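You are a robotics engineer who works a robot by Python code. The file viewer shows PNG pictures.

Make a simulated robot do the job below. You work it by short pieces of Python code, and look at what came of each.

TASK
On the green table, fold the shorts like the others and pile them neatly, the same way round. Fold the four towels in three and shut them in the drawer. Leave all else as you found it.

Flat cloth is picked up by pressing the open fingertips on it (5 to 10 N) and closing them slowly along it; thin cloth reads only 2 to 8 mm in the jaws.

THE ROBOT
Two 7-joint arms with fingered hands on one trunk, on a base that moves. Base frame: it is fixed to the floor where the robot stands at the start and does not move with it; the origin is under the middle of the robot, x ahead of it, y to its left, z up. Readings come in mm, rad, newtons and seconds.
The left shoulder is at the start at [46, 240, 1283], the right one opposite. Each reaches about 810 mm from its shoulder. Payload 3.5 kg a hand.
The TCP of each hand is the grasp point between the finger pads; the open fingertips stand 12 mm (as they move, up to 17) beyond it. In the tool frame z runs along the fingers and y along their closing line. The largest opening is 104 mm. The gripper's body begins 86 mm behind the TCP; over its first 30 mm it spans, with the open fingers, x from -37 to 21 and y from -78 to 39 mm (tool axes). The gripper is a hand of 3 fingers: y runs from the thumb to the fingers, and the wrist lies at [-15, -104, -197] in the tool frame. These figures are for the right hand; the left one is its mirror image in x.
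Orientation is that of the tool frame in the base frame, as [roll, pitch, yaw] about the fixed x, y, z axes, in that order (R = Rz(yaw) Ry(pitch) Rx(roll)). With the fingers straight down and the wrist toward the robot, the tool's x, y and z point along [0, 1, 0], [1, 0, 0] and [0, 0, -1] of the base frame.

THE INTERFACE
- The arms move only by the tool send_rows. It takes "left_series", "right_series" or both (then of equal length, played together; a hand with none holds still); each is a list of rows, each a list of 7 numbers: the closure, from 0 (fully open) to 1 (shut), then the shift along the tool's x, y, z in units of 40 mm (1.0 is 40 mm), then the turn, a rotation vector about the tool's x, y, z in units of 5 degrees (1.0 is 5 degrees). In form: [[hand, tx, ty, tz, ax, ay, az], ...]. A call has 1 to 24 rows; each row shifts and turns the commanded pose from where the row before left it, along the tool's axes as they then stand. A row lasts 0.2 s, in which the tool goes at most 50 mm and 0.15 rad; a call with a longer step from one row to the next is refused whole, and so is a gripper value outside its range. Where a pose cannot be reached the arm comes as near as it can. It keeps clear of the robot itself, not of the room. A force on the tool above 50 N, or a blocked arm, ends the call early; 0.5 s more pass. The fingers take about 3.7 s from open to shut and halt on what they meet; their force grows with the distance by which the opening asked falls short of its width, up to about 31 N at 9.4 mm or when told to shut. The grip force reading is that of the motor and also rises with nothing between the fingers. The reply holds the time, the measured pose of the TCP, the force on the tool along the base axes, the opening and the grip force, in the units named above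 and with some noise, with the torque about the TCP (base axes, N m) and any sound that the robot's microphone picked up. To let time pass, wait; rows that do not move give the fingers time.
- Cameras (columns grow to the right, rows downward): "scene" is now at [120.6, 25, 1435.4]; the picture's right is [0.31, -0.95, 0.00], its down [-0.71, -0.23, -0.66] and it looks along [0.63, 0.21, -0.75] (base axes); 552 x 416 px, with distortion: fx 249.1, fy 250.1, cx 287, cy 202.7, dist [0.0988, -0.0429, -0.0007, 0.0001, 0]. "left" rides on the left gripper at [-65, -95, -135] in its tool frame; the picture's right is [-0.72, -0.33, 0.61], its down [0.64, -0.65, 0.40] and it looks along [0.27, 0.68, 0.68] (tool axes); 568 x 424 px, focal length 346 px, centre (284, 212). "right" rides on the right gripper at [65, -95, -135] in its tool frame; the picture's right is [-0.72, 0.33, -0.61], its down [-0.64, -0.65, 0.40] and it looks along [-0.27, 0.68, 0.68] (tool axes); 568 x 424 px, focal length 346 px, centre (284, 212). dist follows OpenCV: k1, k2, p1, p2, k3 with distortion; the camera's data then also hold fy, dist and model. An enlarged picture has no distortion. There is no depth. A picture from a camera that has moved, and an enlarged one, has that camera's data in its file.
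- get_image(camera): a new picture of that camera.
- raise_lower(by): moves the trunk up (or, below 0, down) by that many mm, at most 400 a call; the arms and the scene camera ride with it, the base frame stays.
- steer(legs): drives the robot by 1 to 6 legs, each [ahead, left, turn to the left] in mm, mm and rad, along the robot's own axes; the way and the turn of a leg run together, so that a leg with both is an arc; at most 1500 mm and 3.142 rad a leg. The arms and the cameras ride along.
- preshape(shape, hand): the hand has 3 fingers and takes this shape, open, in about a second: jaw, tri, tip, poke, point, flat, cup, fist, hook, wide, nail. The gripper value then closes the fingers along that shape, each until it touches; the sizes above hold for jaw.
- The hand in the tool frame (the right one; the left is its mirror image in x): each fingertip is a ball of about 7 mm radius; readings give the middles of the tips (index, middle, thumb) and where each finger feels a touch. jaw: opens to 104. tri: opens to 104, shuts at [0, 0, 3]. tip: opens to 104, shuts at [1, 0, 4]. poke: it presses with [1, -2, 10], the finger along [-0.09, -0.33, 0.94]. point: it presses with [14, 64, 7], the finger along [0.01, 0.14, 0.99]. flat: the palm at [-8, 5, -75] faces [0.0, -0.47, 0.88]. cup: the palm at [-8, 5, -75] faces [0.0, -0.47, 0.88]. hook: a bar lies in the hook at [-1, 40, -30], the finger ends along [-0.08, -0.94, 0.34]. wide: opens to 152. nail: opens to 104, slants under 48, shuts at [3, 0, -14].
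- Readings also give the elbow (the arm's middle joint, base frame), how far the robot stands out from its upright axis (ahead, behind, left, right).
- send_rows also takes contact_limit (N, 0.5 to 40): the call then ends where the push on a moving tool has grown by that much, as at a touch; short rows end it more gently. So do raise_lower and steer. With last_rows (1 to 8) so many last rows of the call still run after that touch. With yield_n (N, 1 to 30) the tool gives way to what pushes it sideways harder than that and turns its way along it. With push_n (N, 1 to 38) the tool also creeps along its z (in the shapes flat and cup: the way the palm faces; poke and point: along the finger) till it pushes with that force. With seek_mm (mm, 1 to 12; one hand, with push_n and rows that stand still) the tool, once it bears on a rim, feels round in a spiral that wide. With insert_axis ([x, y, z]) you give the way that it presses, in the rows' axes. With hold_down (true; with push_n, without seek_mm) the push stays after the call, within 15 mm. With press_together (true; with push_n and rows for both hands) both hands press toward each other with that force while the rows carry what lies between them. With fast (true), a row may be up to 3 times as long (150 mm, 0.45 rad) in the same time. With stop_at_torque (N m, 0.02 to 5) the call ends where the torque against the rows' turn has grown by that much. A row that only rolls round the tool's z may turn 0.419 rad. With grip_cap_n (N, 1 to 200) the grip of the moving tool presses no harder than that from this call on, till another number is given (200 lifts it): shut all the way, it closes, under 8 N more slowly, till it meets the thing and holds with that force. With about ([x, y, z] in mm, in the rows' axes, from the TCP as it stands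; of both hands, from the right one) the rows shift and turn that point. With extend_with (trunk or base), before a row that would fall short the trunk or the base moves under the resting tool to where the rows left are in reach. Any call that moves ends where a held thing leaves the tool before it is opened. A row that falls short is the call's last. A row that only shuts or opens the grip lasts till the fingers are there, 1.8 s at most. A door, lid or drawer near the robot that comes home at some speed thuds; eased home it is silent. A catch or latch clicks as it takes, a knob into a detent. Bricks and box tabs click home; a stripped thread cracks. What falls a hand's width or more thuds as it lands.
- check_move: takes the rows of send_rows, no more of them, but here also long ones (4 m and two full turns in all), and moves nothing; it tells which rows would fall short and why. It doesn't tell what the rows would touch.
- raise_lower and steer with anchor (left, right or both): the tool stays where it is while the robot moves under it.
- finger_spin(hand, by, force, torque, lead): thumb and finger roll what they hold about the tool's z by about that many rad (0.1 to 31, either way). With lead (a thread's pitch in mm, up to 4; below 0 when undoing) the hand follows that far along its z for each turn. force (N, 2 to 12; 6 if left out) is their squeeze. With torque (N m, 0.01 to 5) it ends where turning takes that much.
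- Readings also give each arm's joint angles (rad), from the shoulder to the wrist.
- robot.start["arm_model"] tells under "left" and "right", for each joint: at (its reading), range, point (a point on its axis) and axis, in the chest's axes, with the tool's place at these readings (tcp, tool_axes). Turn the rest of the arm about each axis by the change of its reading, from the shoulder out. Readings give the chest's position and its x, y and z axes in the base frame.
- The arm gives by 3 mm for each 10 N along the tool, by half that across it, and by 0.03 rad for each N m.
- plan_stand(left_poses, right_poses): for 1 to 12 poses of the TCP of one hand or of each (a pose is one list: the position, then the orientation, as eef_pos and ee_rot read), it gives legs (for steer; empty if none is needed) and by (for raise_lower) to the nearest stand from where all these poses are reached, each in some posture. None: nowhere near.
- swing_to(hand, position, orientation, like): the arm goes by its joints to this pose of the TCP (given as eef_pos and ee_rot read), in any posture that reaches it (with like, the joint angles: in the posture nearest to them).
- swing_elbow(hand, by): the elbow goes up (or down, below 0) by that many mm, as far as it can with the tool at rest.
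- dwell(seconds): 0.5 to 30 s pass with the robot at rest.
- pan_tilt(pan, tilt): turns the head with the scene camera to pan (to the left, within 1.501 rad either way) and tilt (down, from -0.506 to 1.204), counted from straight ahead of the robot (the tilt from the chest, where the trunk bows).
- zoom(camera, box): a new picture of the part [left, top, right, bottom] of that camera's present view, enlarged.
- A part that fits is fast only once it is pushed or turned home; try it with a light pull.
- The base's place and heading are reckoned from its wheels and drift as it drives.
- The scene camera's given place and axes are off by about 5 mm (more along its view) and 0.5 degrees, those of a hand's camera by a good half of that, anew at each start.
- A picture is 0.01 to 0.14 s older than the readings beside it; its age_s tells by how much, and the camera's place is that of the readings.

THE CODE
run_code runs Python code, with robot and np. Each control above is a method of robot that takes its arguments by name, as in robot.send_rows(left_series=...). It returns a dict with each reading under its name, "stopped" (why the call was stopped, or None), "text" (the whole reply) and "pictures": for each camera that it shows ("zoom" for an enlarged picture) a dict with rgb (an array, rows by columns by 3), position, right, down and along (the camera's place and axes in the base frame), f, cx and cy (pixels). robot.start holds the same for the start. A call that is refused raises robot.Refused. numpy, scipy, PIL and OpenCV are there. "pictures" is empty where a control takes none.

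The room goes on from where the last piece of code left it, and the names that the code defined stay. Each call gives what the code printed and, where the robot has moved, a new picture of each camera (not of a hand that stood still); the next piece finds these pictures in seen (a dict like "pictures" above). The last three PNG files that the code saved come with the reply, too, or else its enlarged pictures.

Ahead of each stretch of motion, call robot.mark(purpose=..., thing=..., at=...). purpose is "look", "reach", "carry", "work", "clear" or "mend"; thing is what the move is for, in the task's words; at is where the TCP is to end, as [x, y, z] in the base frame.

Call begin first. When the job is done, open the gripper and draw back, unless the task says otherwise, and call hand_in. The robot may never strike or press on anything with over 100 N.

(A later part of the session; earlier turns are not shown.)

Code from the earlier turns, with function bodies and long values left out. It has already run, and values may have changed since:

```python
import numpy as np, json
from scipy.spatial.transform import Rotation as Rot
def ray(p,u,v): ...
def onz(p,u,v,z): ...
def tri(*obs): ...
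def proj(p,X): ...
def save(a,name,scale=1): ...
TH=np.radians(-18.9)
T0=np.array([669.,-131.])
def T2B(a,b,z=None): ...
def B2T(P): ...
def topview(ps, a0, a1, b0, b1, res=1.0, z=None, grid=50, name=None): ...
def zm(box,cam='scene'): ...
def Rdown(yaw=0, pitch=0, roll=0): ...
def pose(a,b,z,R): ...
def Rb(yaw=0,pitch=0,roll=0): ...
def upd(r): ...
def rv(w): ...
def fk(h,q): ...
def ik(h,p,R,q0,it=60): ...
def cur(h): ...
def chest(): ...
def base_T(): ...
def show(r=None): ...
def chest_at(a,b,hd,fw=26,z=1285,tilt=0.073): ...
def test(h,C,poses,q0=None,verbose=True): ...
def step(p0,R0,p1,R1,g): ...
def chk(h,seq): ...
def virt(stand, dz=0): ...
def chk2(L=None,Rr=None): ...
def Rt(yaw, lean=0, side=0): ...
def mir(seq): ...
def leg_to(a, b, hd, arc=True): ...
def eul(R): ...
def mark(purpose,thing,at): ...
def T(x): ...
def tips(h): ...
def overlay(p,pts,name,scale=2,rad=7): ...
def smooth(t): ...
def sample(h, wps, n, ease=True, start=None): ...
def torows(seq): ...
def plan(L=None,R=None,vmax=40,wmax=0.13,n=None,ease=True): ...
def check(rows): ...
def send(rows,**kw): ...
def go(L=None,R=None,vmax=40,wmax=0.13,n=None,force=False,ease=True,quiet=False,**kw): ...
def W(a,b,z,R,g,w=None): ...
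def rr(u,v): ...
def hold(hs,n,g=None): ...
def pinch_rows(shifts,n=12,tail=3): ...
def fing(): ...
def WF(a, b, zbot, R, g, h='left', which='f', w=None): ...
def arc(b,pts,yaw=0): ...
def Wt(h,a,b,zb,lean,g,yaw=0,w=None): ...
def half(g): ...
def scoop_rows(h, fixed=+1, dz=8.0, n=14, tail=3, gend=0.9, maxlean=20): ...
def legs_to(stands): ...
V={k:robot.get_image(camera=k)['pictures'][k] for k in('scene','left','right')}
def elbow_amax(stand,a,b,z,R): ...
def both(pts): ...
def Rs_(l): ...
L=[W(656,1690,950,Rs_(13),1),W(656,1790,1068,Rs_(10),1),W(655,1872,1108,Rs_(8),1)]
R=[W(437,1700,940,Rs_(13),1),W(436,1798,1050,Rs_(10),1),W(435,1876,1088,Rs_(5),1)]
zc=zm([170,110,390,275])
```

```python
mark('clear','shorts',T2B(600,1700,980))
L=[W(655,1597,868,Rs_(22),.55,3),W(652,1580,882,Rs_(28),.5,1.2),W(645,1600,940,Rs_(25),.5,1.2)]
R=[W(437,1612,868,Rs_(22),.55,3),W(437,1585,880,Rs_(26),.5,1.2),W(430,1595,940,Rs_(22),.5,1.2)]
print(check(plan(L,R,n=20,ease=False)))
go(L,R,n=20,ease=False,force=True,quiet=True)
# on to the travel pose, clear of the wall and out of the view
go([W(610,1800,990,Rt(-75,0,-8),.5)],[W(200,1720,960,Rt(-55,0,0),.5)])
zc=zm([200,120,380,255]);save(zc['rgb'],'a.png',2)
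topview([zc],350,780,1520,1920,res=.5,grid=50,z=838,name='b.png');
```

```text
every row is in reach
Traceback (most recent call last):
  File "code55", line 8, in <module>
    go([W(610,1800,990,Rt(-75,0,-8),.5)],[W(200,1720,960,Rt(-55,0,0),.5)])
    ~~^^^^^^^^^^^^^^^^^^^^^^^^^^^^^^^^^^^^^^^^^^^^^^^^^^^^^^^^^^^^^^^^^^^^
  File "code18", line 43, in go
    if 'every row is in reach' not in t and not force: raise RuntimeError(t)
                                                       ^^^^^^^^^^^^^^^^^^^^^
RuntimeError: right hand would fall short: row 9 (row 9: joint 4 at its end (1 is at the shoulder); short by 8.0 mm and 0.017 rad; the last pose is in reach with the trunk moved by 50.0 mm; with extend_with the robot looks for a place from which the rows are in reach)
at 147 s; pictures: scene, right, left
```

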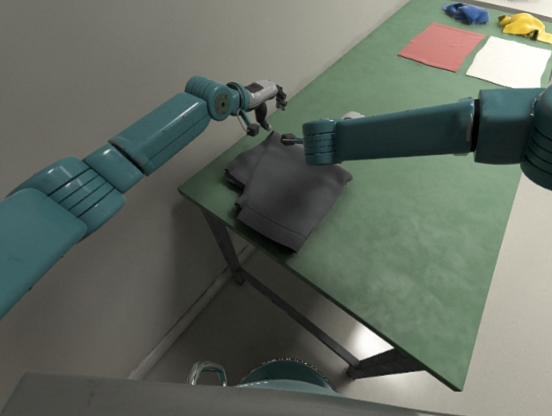

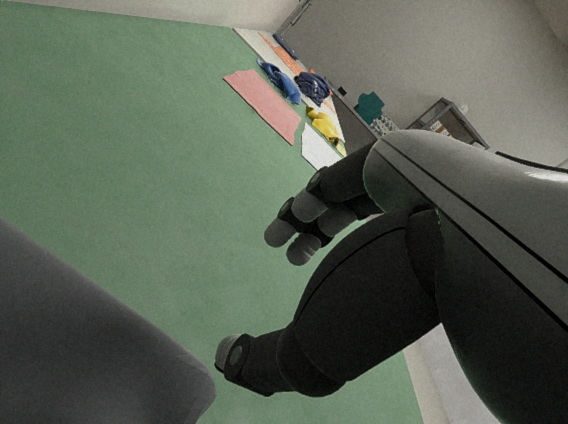

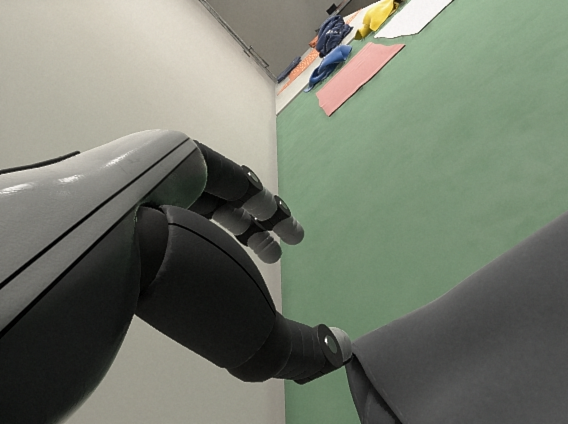

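```python
upd(robot.dwell(seconds=0.5)) if False else None
S4=(-200,1190,-52);v=virt(S4)
pl,Rl=v(270,835,925,Rt(-90));pr,Rr_=v(65,835,925,Rt(-85))
print(B2T(pl),B2T(pr))
mark('clear','shorts',pl)
go([(pl,Rl,.52)],[(pr,Rr_,.52)])
zc=zm([200,120,380,255]);save(zc['rgb'],'a.png',2)
topview([zc],350,780,1520,1920,res=.5,grid=50,z=838,name='b.png');
```

```text
[ 616.1419701  1762.17650844  925.        ] [ 412.78160715 1788.05241968  925.        ]
stopped: None []
left [ 615.7 1762.5  925.3] F [0.2, -0.3, 0.4] w 48.6 g 0.0 elb [ 688. 2138. 1082.] q [ 1.09  0.65 -0.99  1.62  1.03 -1.12  0.13]
right [ 413.  1788.4  924.4] F [-0.5, -0.6, 0.0] w 50.2 g 0.1 elb [ 176. 1737. 1175.] q [ 1.58  0.1  -1.77  1.81  0.94 -1.84  2.3 ]
base [ 194.7 2173.7  -59.3] chest [ 218. 2135. 1215.] [ 0.025 -0.118  0.993] t 149.2
at 149 s; pictures: scene, right, left, a.png, b.png
```

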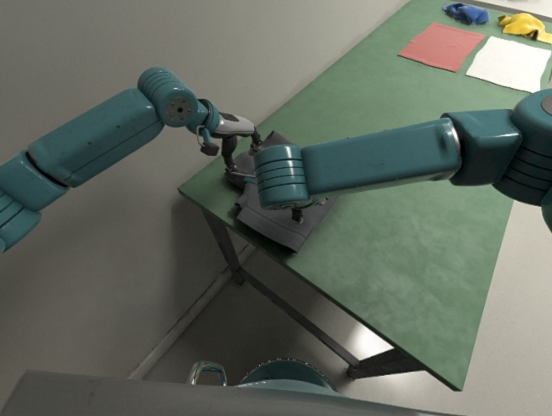

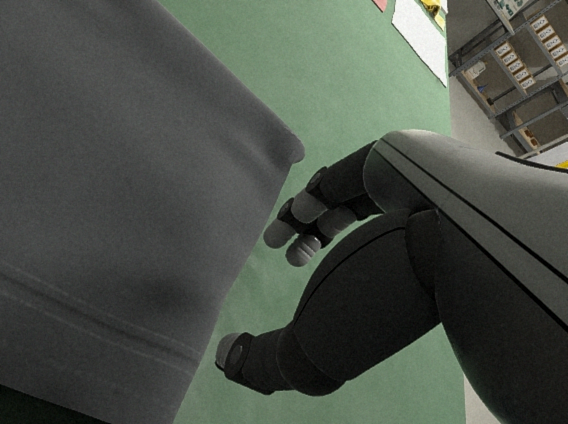

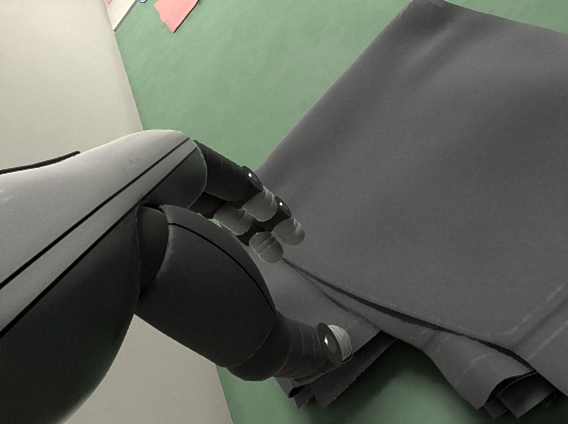

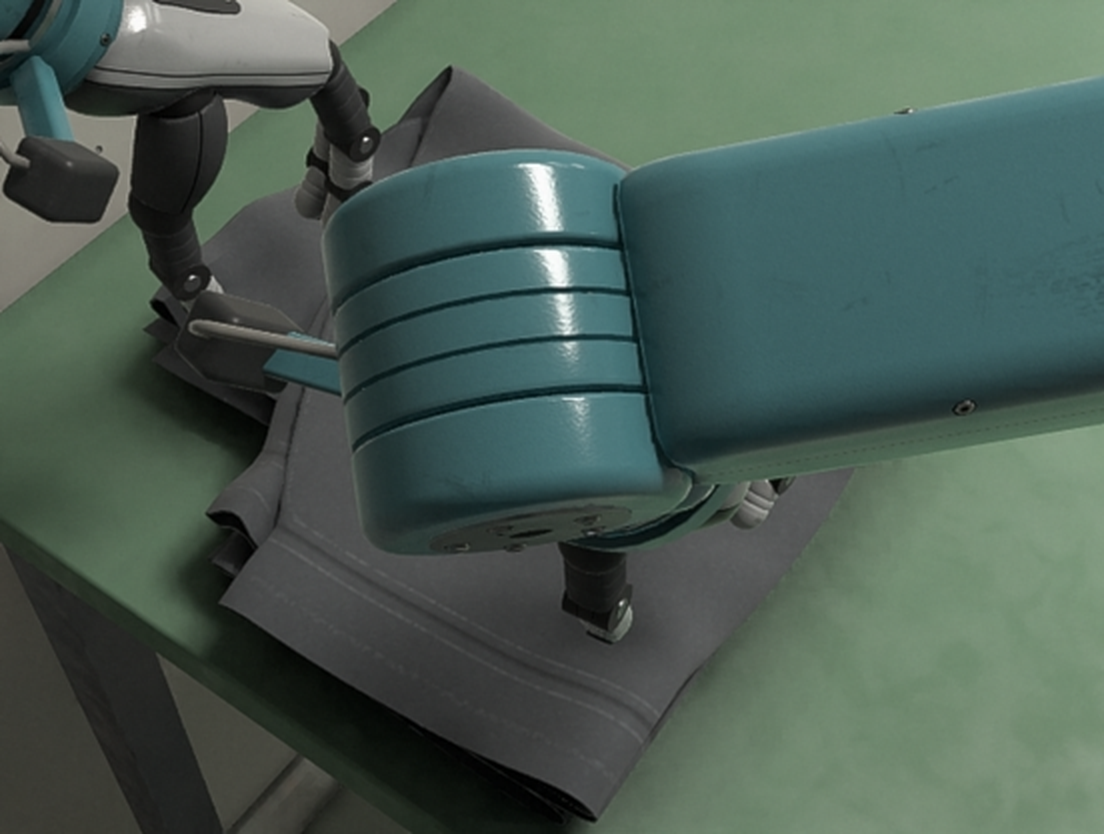

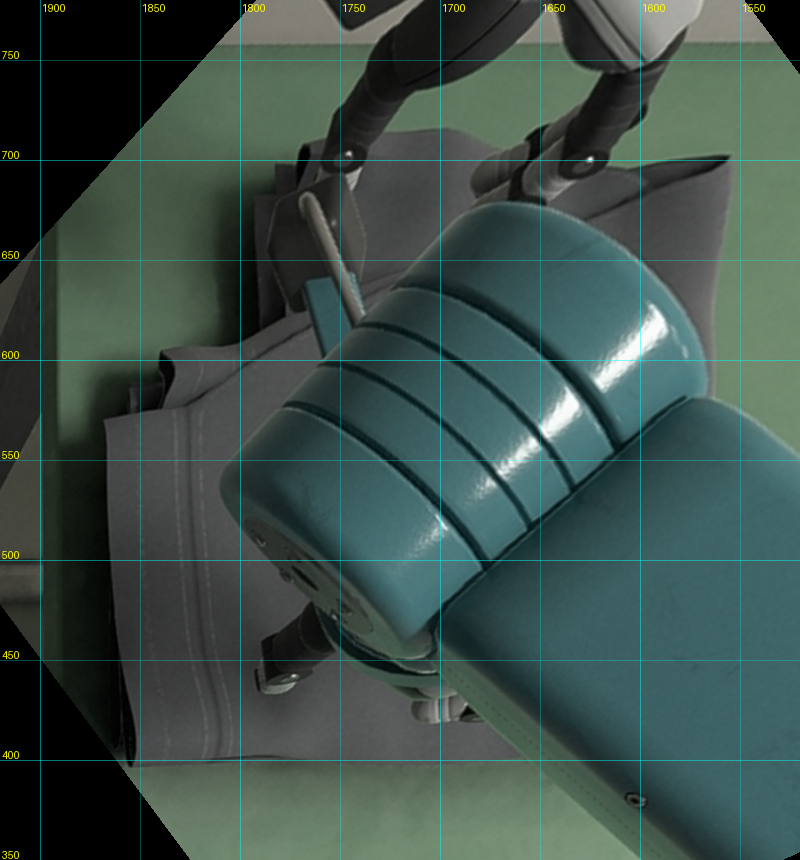

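```python
mark('reach','white towel',T2B(270,835,925))
show(robot.steer(legs=legs_to([(-15,2172,-55),(-240,1995,-50)])))
zc=zm([60,90,260,240]);save(zc['rgb'],'a.png',2)
topview([zc],350,780,1520,1920,res=.5,grid=50,z=838,name='b.png');
```

```text
stopped: None []
left [ 249.  1663.5  925.9] F [-0.8, -0.3, 0.4] w 48.6 g 0.1 elb [ 258. 2046. 1082.] q [ 1.09  0.65 -0.99  1.62  1.03 -1.12  0.13]
right [  44.3 1656.2  924.5] F [-0.3, 0.3, 0.1] w 50.2 g 0.1 elb [-180. 1567. 1175.] q [ 1.58  0.1  -1.77  1.81  0.94 -1.84  2.3 ]
base [-234.5 1998.4  -49.5] chest [-204. 1967. 1215.] [ 0.044 -0.112  0.993] t 152.6
at 153 s; pictures: scene, right, left, a.png, b.png
```

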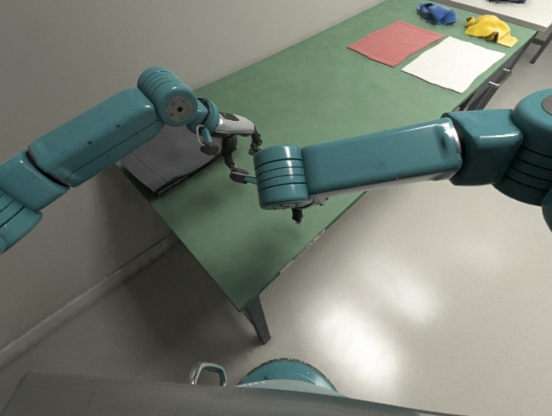

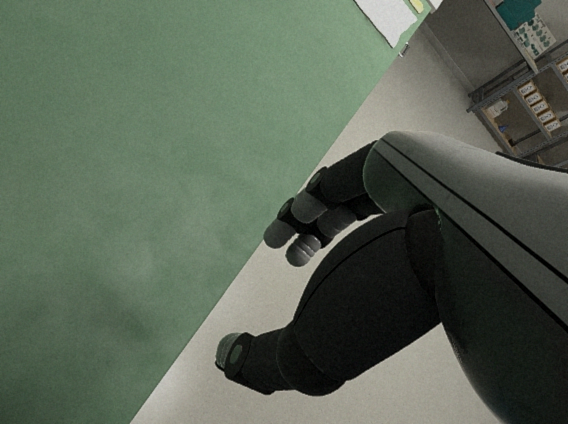

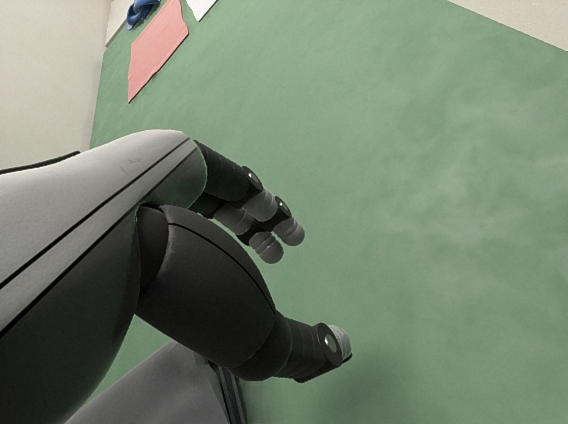

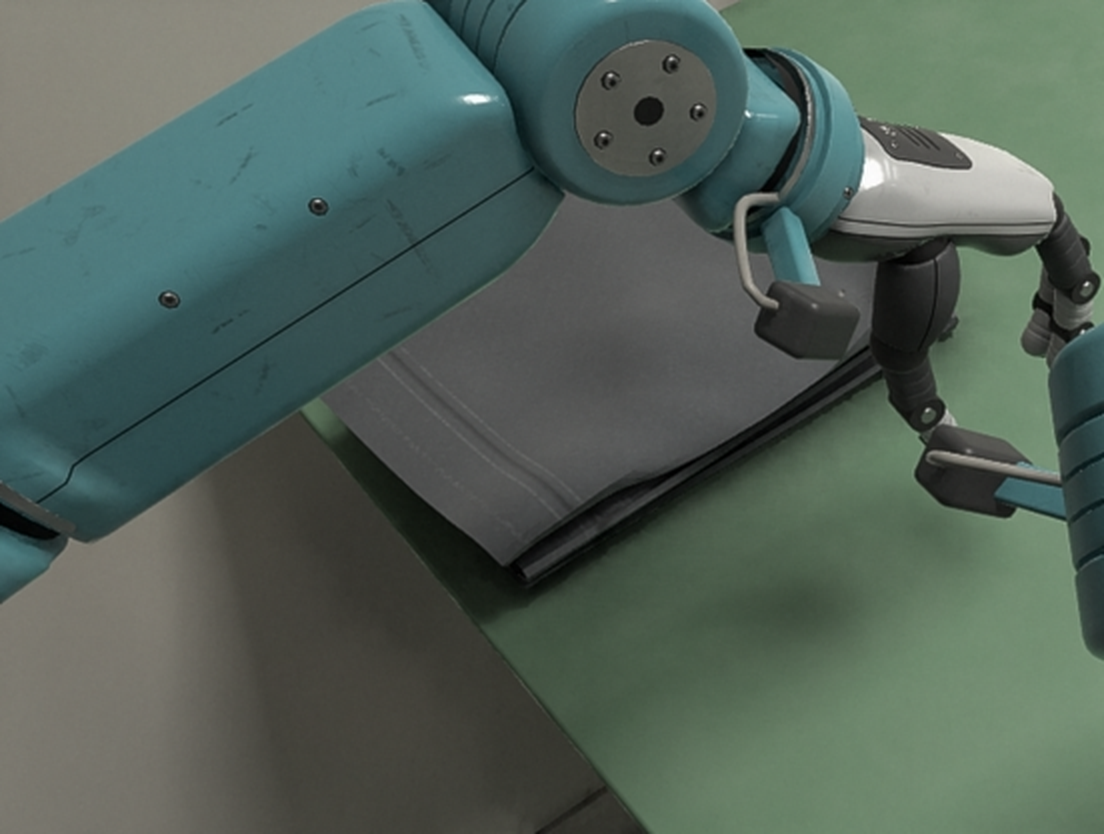

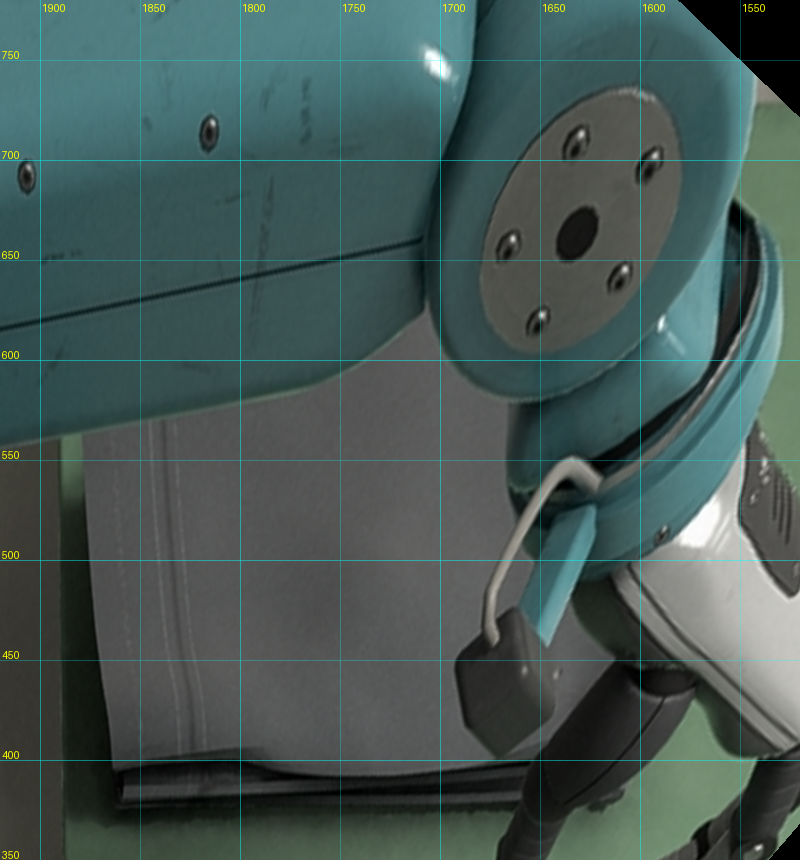

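```python
mark('reach','white towel',T2B(270,835,925))
show(robot.steer(legs=legs_to([(-265,1700,-52),(-200,1190,-52)])))
def look():
    global V
    V={k:robot.get_image(camera=k)['pictures'][k] for k in('scene','left','right')};return V
look()
topview([V['scene']],-50,800,0,1100,res=1.1,grid=50,name='a.png')
topview([V['left']],0,400,650,950,res=.5,grid=50,name='b.png');topview([V['right']],0,400,650,950,res=.5,grid=50,name='c.png');
```

```text
stopped: None []
left [267.7 835.4 925.6] F [0.4, -0.2, 0.7] w 48.6 g 0.1 elb [ 291. 1217. 1082.] q [ 1.09  0.65 -0.99  1.62  1.03 -1.12  0.13]
right [ 63.  836.  924.3] F [-0.3, -0.5, -0.1] w 50.2 g 0.1 elb [-166.  755. 1175.] q [ 1.58  0.1  -1.77  1.81  0.94 -1.84  2.3 ]
base [-204.8 1189.2  -51.9] chest [-173. 1156. 1215.] [ 0.04  -0.114  0.993] t 157.6
at 158 s; pictures: scene, right, left, a.png, b.png, c.png
```

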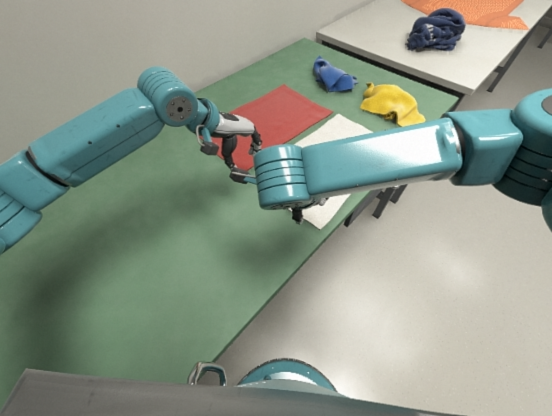

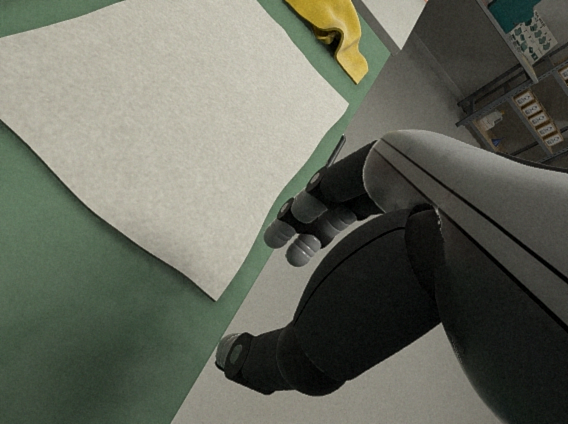

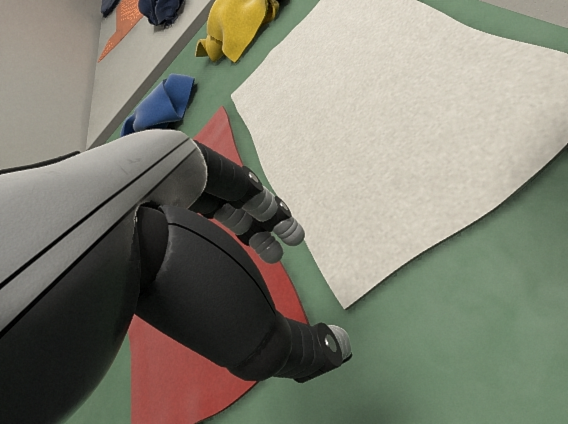

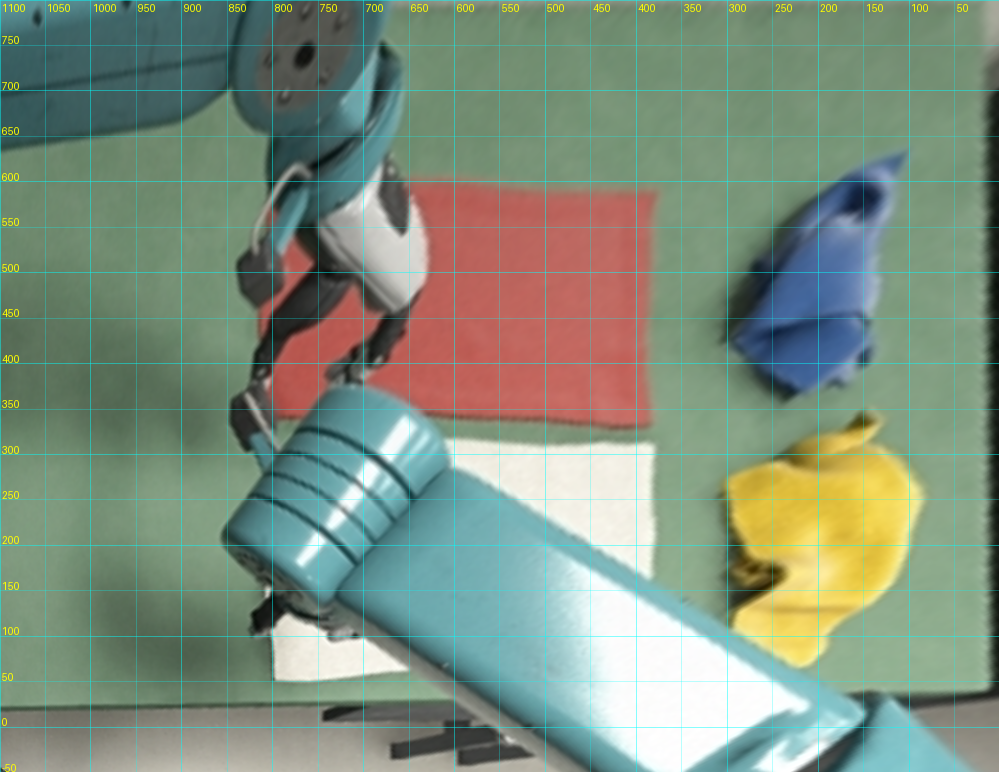

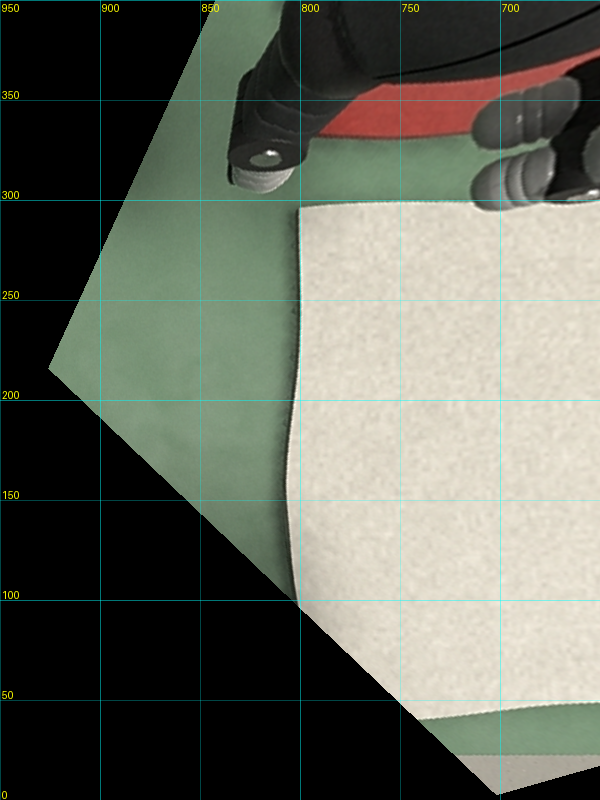

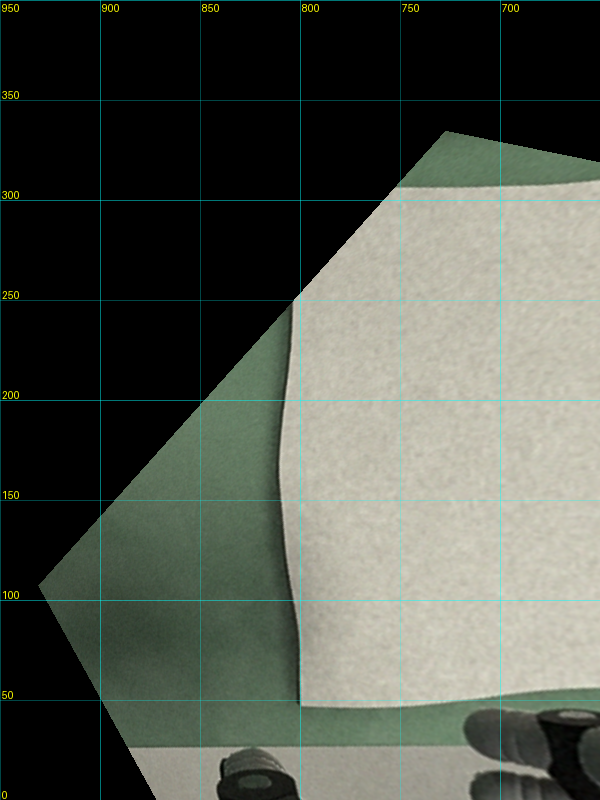

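```python
def edge_pose(a,b,inward,g=.58,dz=2.5,out=8,outer='t',zbot=800,roll=0):
    # (a,b): point on the cloth's edge; inward: direction into the cloth (deg from +a); outer: digit that stands outside
    hh=half(g);l=np.arcsin(dz/(2*hh));yaw=inward if outer=='t' else inward+180
    R=Rb(yaw);R=Rot.from_euler('z',TH).as_matrix()@R@rv(np.array([0,np.radians(roll),0]))@rv(np.array([-l if outer=='t' else l,0,0]))
    u=np.array([np.cos(np.radians(inward)),np.sin(np.radians(inward))])
    c=T2B(a-out*u[0],b-out*u[1],zbot+9.5)
    return c-R@np.array([0,-hh if outer=='t' else hh,3.]),R,g
def up(w,dz,g=None): return (w[0]+[0,0,dz],w[1],w[2] if g is None else g)
def grasp(ws,dz=2.5,outer='t',via=None,pics=True,n=12,press=7,maxlean=14):
    if not isinstance(outer,dict): outer={h:outer for h in ws}
    paths={h:((via or {}).get(h,[]))+[up(w,45),up(w,8)] for h,w in ws.items()}
    go(paths.get('left'),paths.get('right'),vmax=32,quiet=True)
    r=send(hold(ws.keys(),5),push_n=press);fing()
    rows={h:scoop_rows(h,+1 if outer[h]=='t' else -1,dz,n=n,maxlean=maxlean) for h in ws}
    show(send(rows,push_n=press))
    if pics:
        if 'left' in ws: save(zm([200,170,440,350],'left')['rgb'],'b.png')
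        if 'right' in ws: save(zm([130,170,370,350],'right')['rgb'],'c.png')
ws={'left':edge_pose(275,801,-90),'right':edge_pose(69,801,-90)}
print([B2T(w[0]) for w in ws.values()])
mark('reach','white towel',ws['left'][0])
grasp(ws)
```

```text
[array([275.        , 779.31186304, 813.74736668]), array([ 69.        , 779.31186304, 813.74736668])]
left_fingertips: [[-6.0, 28.3, 3.9], [10.8, 29.1, 4.0], [0.8, -29.1, 3.5]]
left_touch: [-, -, [-2.7, -33.5, 11.6]]
right_fingertips: [[6.0, 29.1, 3.9], [-11.2, 29.4, 3.6], [0.1, -30.4, 2.5]]
right_touch: [-, -, [4.2, -32.9, 10.8]]
stopped: None []
left [273.4 760.4 812.4] F [-1.3, 1.4, 7.6] w 6.8 g 31.2 elb [ 239. 1156. 1041.] q [ 1.01  0.36 -1.02  1.07  1.   -0.74 -0.16]
right [ 69.  762.1 812.9] F [-0.5, 0.0, 6.5] w 5.7 g 31.0 elb [-172.  768. 1116.] q [ 1.4   0.08 -1.94  1.47  0.7  -1.62  2.27]
base [-204.8 1188.8  -51.9] chest [-174. 1157. 1216.] [ 0.039 -0.112  0.993] t 163.9
at 164 s; pictures: scene, right, left, b.png, c.png
```

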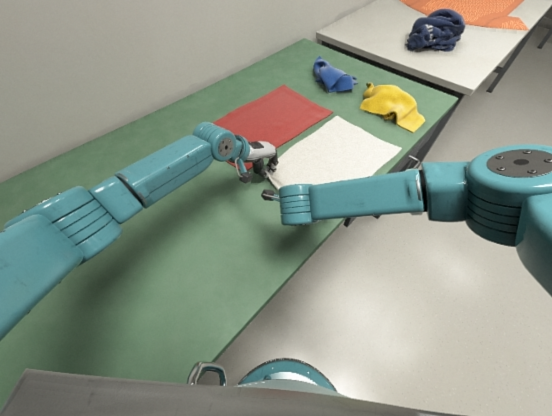

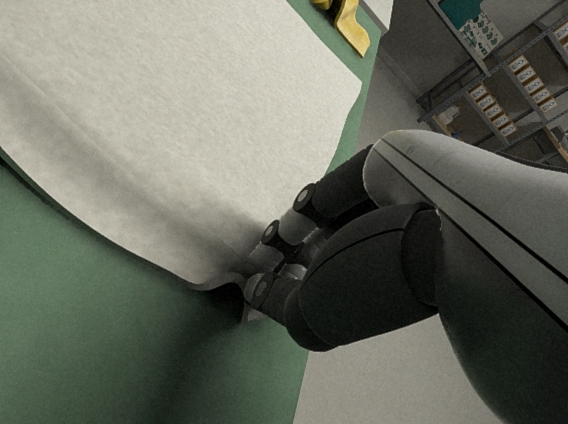

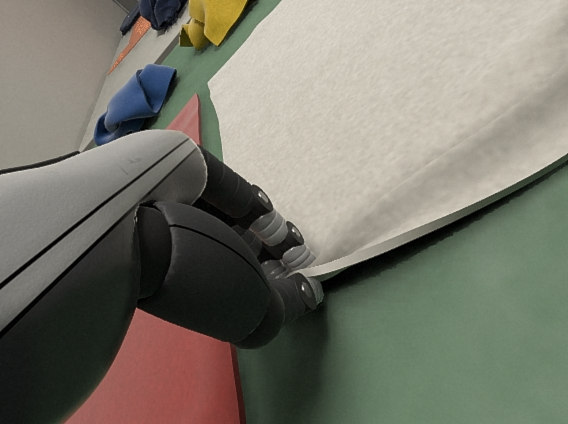

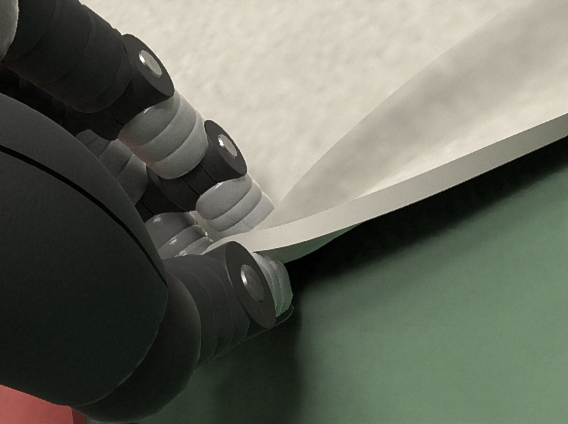

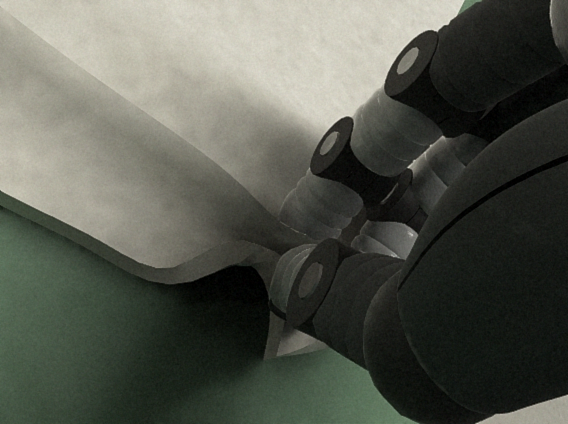

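```python
SA=(-270,1380,0);v=virt(SA)
sep=206
pl,Rl=v(330,1380+sep/2,1235,Rt(0,52));pr,Rr_=v(330,1380-sep/2,1235,Rt(0,52))
print(B2T(pl),B2T(pr))
L=[W(274,730,900,Rt(-90,0,-12),1),W(272,690,1080,Rt(-80,0,-32),1),(pl,Rl,1)];R=[W(69,730,900,Rt(-90,0,-12),1),W(68,680,1080,Rt(-80,0,-32),1),(pr,Rr_,1)]
path=[(385,1205,52),(330,1135,42),(200,1010,20),(85,905,5),(130,880,5),(195,822,10)]
print(chk2([w[:2] for w in L]+[v(a,1483,z,Rt(0,l)) for a,z,l in path]+[v(359,1483,813,Rt(0,-3))],[w[:2] for w in R]+[v(a,1277,z,Rt(0,l)) for a,z,l in path]+[v(359,1277,813,Rt(0,-3))]))
mark('carry','white towel',T2B(330,1483,1235))
go(L,R,vmax=32)
```

```text
[ 246.75941729  780.45962853 1235.        ] [  84.73894254  653.23790962 1235.        ]
every row is in reach
stopped: None []
left [ 247.7  779.4 1230. ] F [0.6, -1.5, 0.4] w 5.7 g 31.2 elb [ 251. 1129. 1085.] q [ 1.17  0.32 -0.76  2.07 -0.14 -1.49  0.82]
right [  86.1  651.8 1231.2] F [2.8, 0.7, -2.2] w 4.2 g 30.8 elb [-315.  716. 1331.] q [ 2.18  0.58 -1.92  2.08  0.31 -1.38  1.82]
base [-204.8 1188.8  -51.9] chest [-173. 1156. 1216.] [ 0.039 -0.113  0.993] t 168.4
at 168 s; pictures: scene, right, left
```

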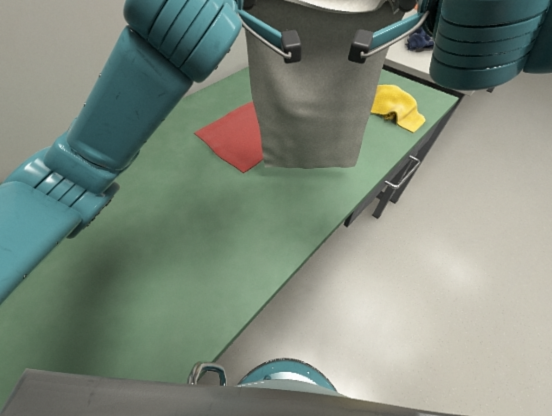

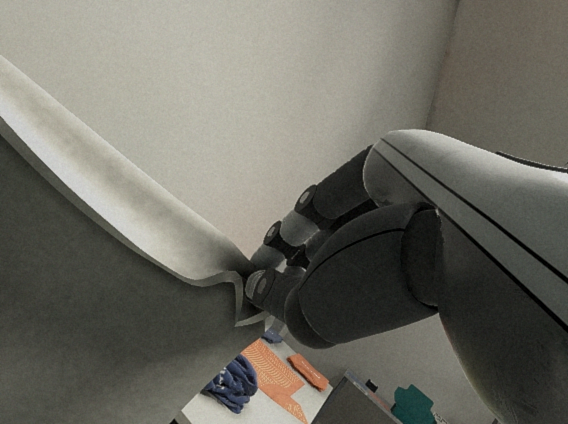

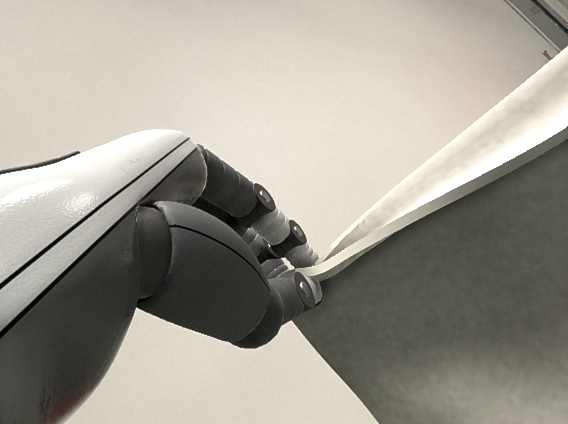

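```python
show(robot.steer(legs=[leg_to(*SA)]))
look();zc=zm([210,90,410,240]);save(zc['rgb'],'a.png',2)
zP3=zm([110,85,260,197]);save(zP3['rgb'],'b.png',2)
topview([V['scene']],-50,800,1100,1950,res=1,grid=50,name='c.png');
```

```text
stopped: None []
left [ 332.2 1493.  1229.8] F [0.5, 0.0, 0.5] w 5.7 g 31.0 elb [  54. 1706. 1085.] q [ 1.17  0.32 -0.77  2.07 -0.14 -1.49  0.82]
right [ 336.9 1287.2 1231. ] F [1.3, 2.4, -2.2] w 3.4 g 30.5 elb [  45. 1005. 1330.] q [ 2.18  0.58 -1.92  2.08  0.31 -1.39  1.82]
base [-2.6890e+02  1.3813e+03  1.1000e+00] chest [-222. 1383. 1216.] [ 0.114 -0.036  0.993] t 173.9
at 175 s; pictures: scene, right, left, a.png, b.png, c.png
```

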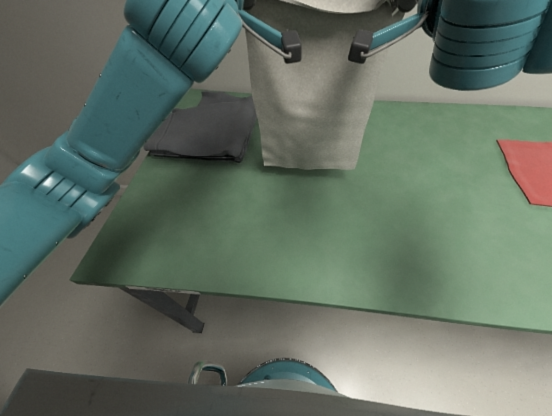

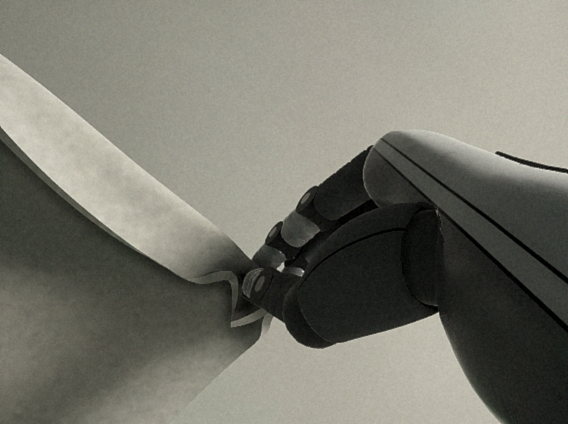

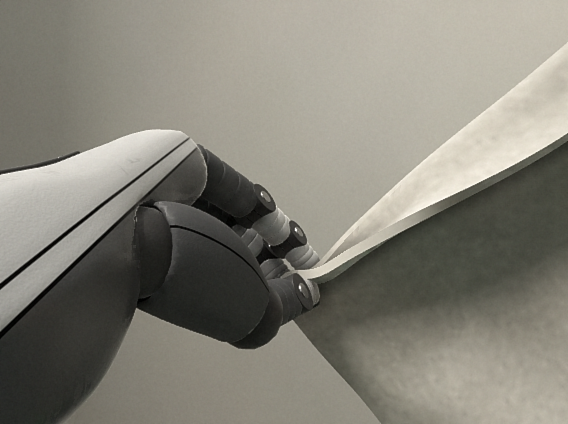

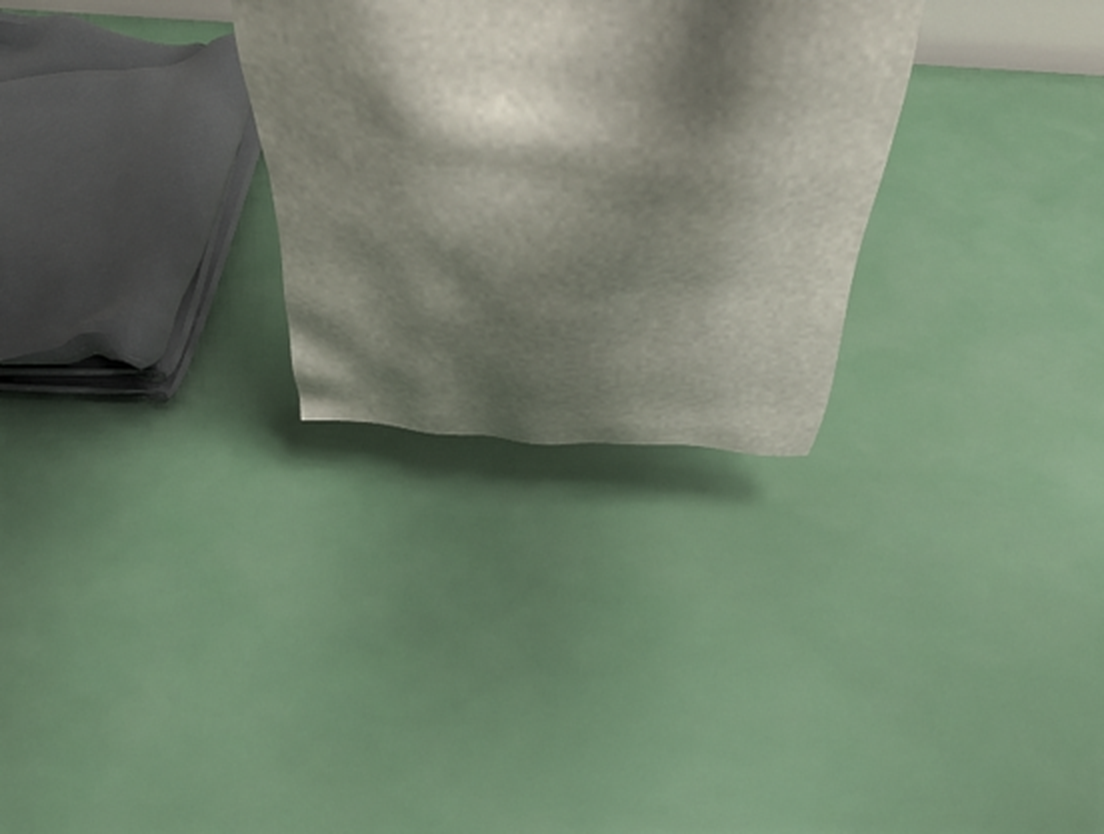

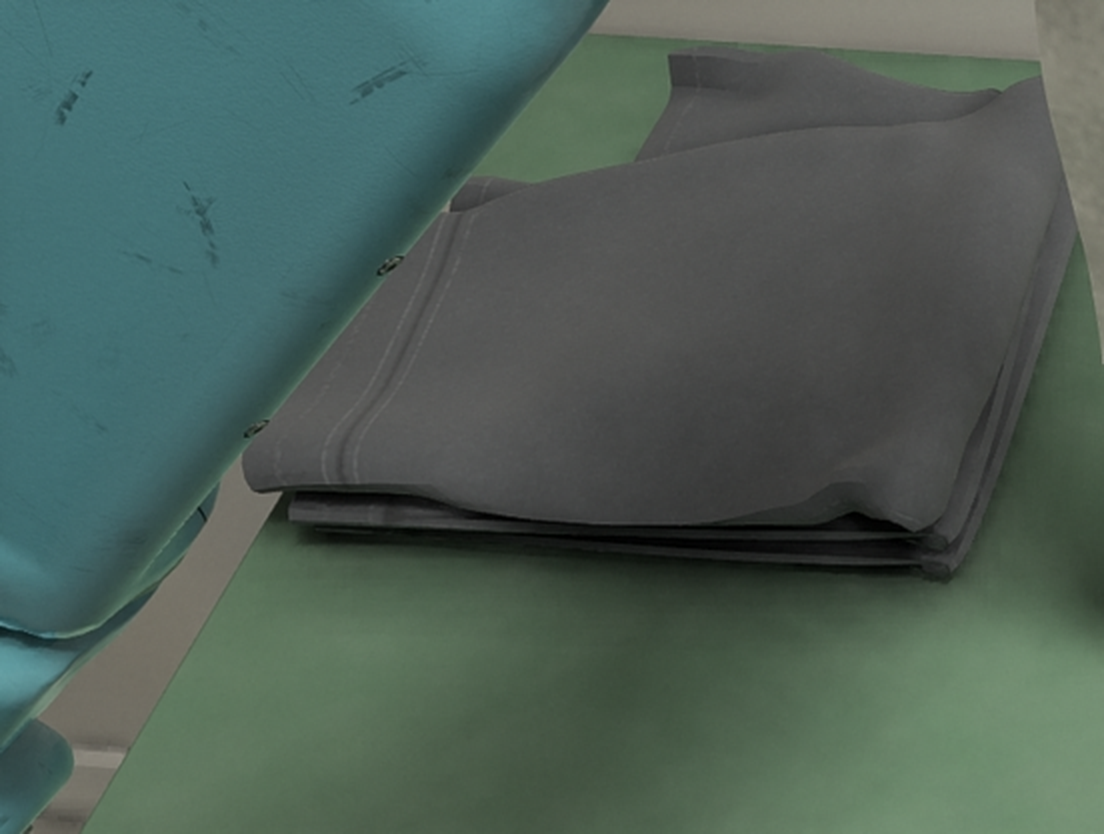

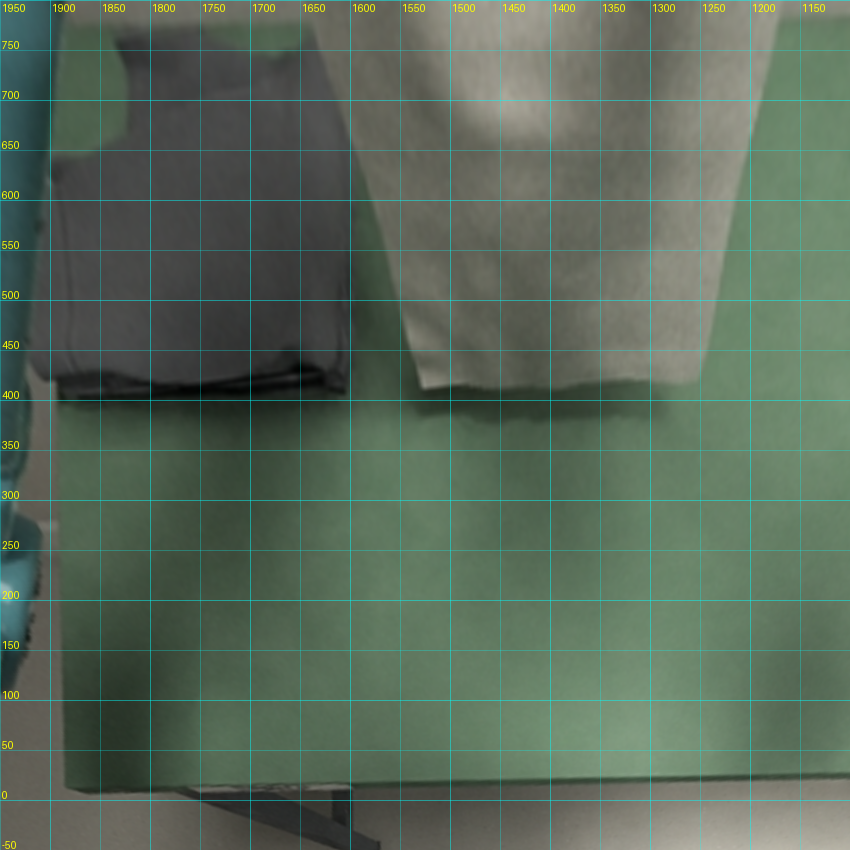

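```python
def reregister(p1,p2,b_ref=None):
    # p1,p2: points (a,b) seen on the table's front edge in the present frame; makes that edge a=15 again
    global TH,T0
    P1,P2=T2B(*p1)[:2],T2B(*p2)[:2];d=(P2-P1)*np.sign(p2[1]-p1[1]);th=np.arctan2(d[1],d[0])-np.pi/2
    M=(P1+P2)/2;bm=(p1[1]+p2[1])/2 if b_ref is None else b_ref
    TH=th;T0=M-15*np.array([np.cos(th),np.sin(th)])-bm*np.array([-np.sin(th),np.cos(th)])
reregister((13,1850),(27,1100));print(np.degrees(TH),base_T(),B2T(cur('left')[0]),B2T(cur('right')[0]))
def pair(bc,sep,pts,g=1): return [W(a,bc+sep/2,z,Rt(0,l),g) for a,z,l in pts],[W(a,bc-sep/2,z,Rt(0,l),g) for a,z,l in pts]
bc=1381
mark('work','white towel',T2B(90,bc+103,905))
go(*pair(bc,205,[(360,1200,52),(335,1158,47),(200,1012,22),(90,905,6)]),vmax=26)
look();topview([V['scene']],-50,500,1150,1650,res=.6,grid=50,name='a.png');
```

```text
-17.830602979366894 (np.float64(-275.61311850935124), np.float64(1386.6728921995052), np.float64(0.06891133031137242)) [ 327.48324122 1487.17060802 1229.8       ] [ 328.34814594 1281.34900581 1231.        ]
stopped: None []
left [  90.1 1483.9  905. ] F [-0.4, -0.4, 0.0] w 5.3 g 31.0 elb [-101. 1734.  952.] q [ 0.46  0.44 -1.    2.46 -0.13 -1.87  1.01]
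right [  90.  1278.8  905.3] F [0.3, 0.4, 0.1] w 1.9 g 30.6 elb [  66. 1022. 1190.] q [ 1.66  0.51 -2.13  2.48  0.44 -1.65  2.14]
base [-2.7570e+02  1.3867e+03  2.0000e-01] chest [-229. 1388. 1216.] [ 0.114 -0.036  0.993] t 180.6
at 181 s; pictures: scene, right, left, a.png
```

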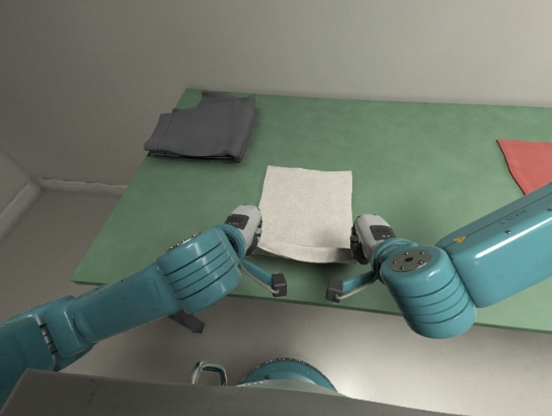

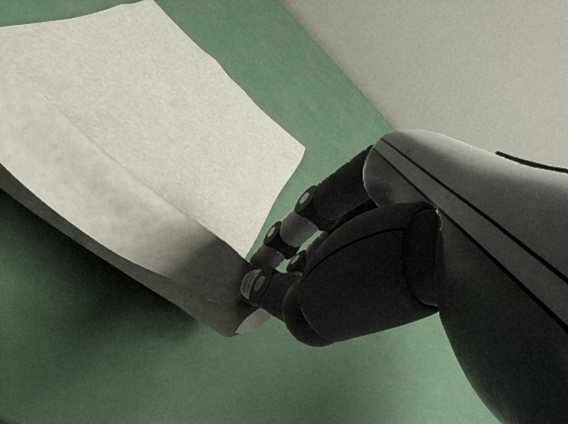

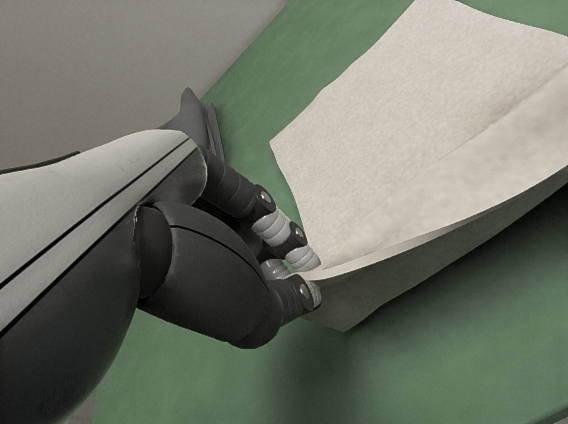

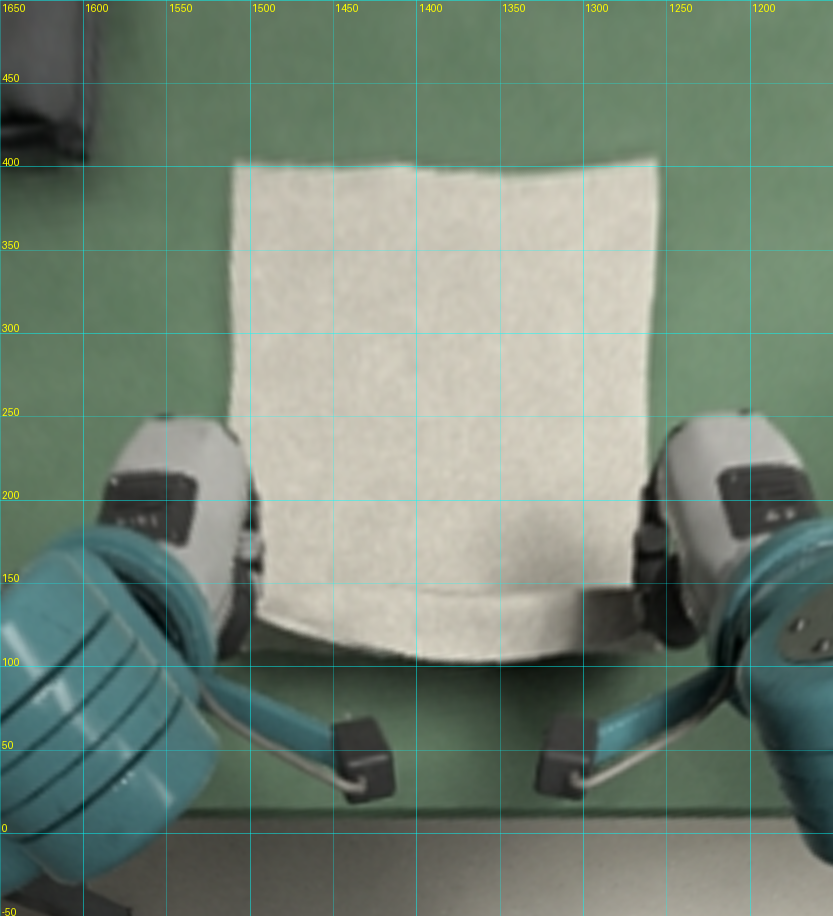

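```python
mark('work','white towel',T2B(222,bc+103,824))
go([W(150,bc+103,885,Rt(0,6),1),W(200,bc+103,848,Rt(0,6),1),W(222,bc+103,826,Rt(0,6),1)],[W(147,bc-102,885,Rt(0,6),1),W(192,bc-102,848,Rt(0,6),1),W(212,bc-102,826,Rt(0,6),1)],vmax=18)
look();topview([V['scene']],50,450,1200,1600,res=.5,grid=50,z=804,name='a.png');
```

```text
stopped: None []
left [ 222.  1483.7  825.7] F [-0.3, -0.4, 0.5] w 5.3 g 31.0 elb [ -64. 1721.  965.] q [ 0.59  0.39 -0.92  1.87  0.   -1.4   0.97]
right [ 211.8 1278.3  826.1] F [-0.3, 0.6, 0.3] w 1.9 g 30.8 elb [  66. 1029. 1164.] q [ 1.57  0.48 -2.15  1.93  0.38 -1.19  1.97]
base [-2.7570e+02  1.3867e+03  2.0000e-01] chest [-229. 1387. 1216.] [ 0.114 -0.036  0.993] t 183.2
at 183 s; pictures: scene, right, left, a.png
```

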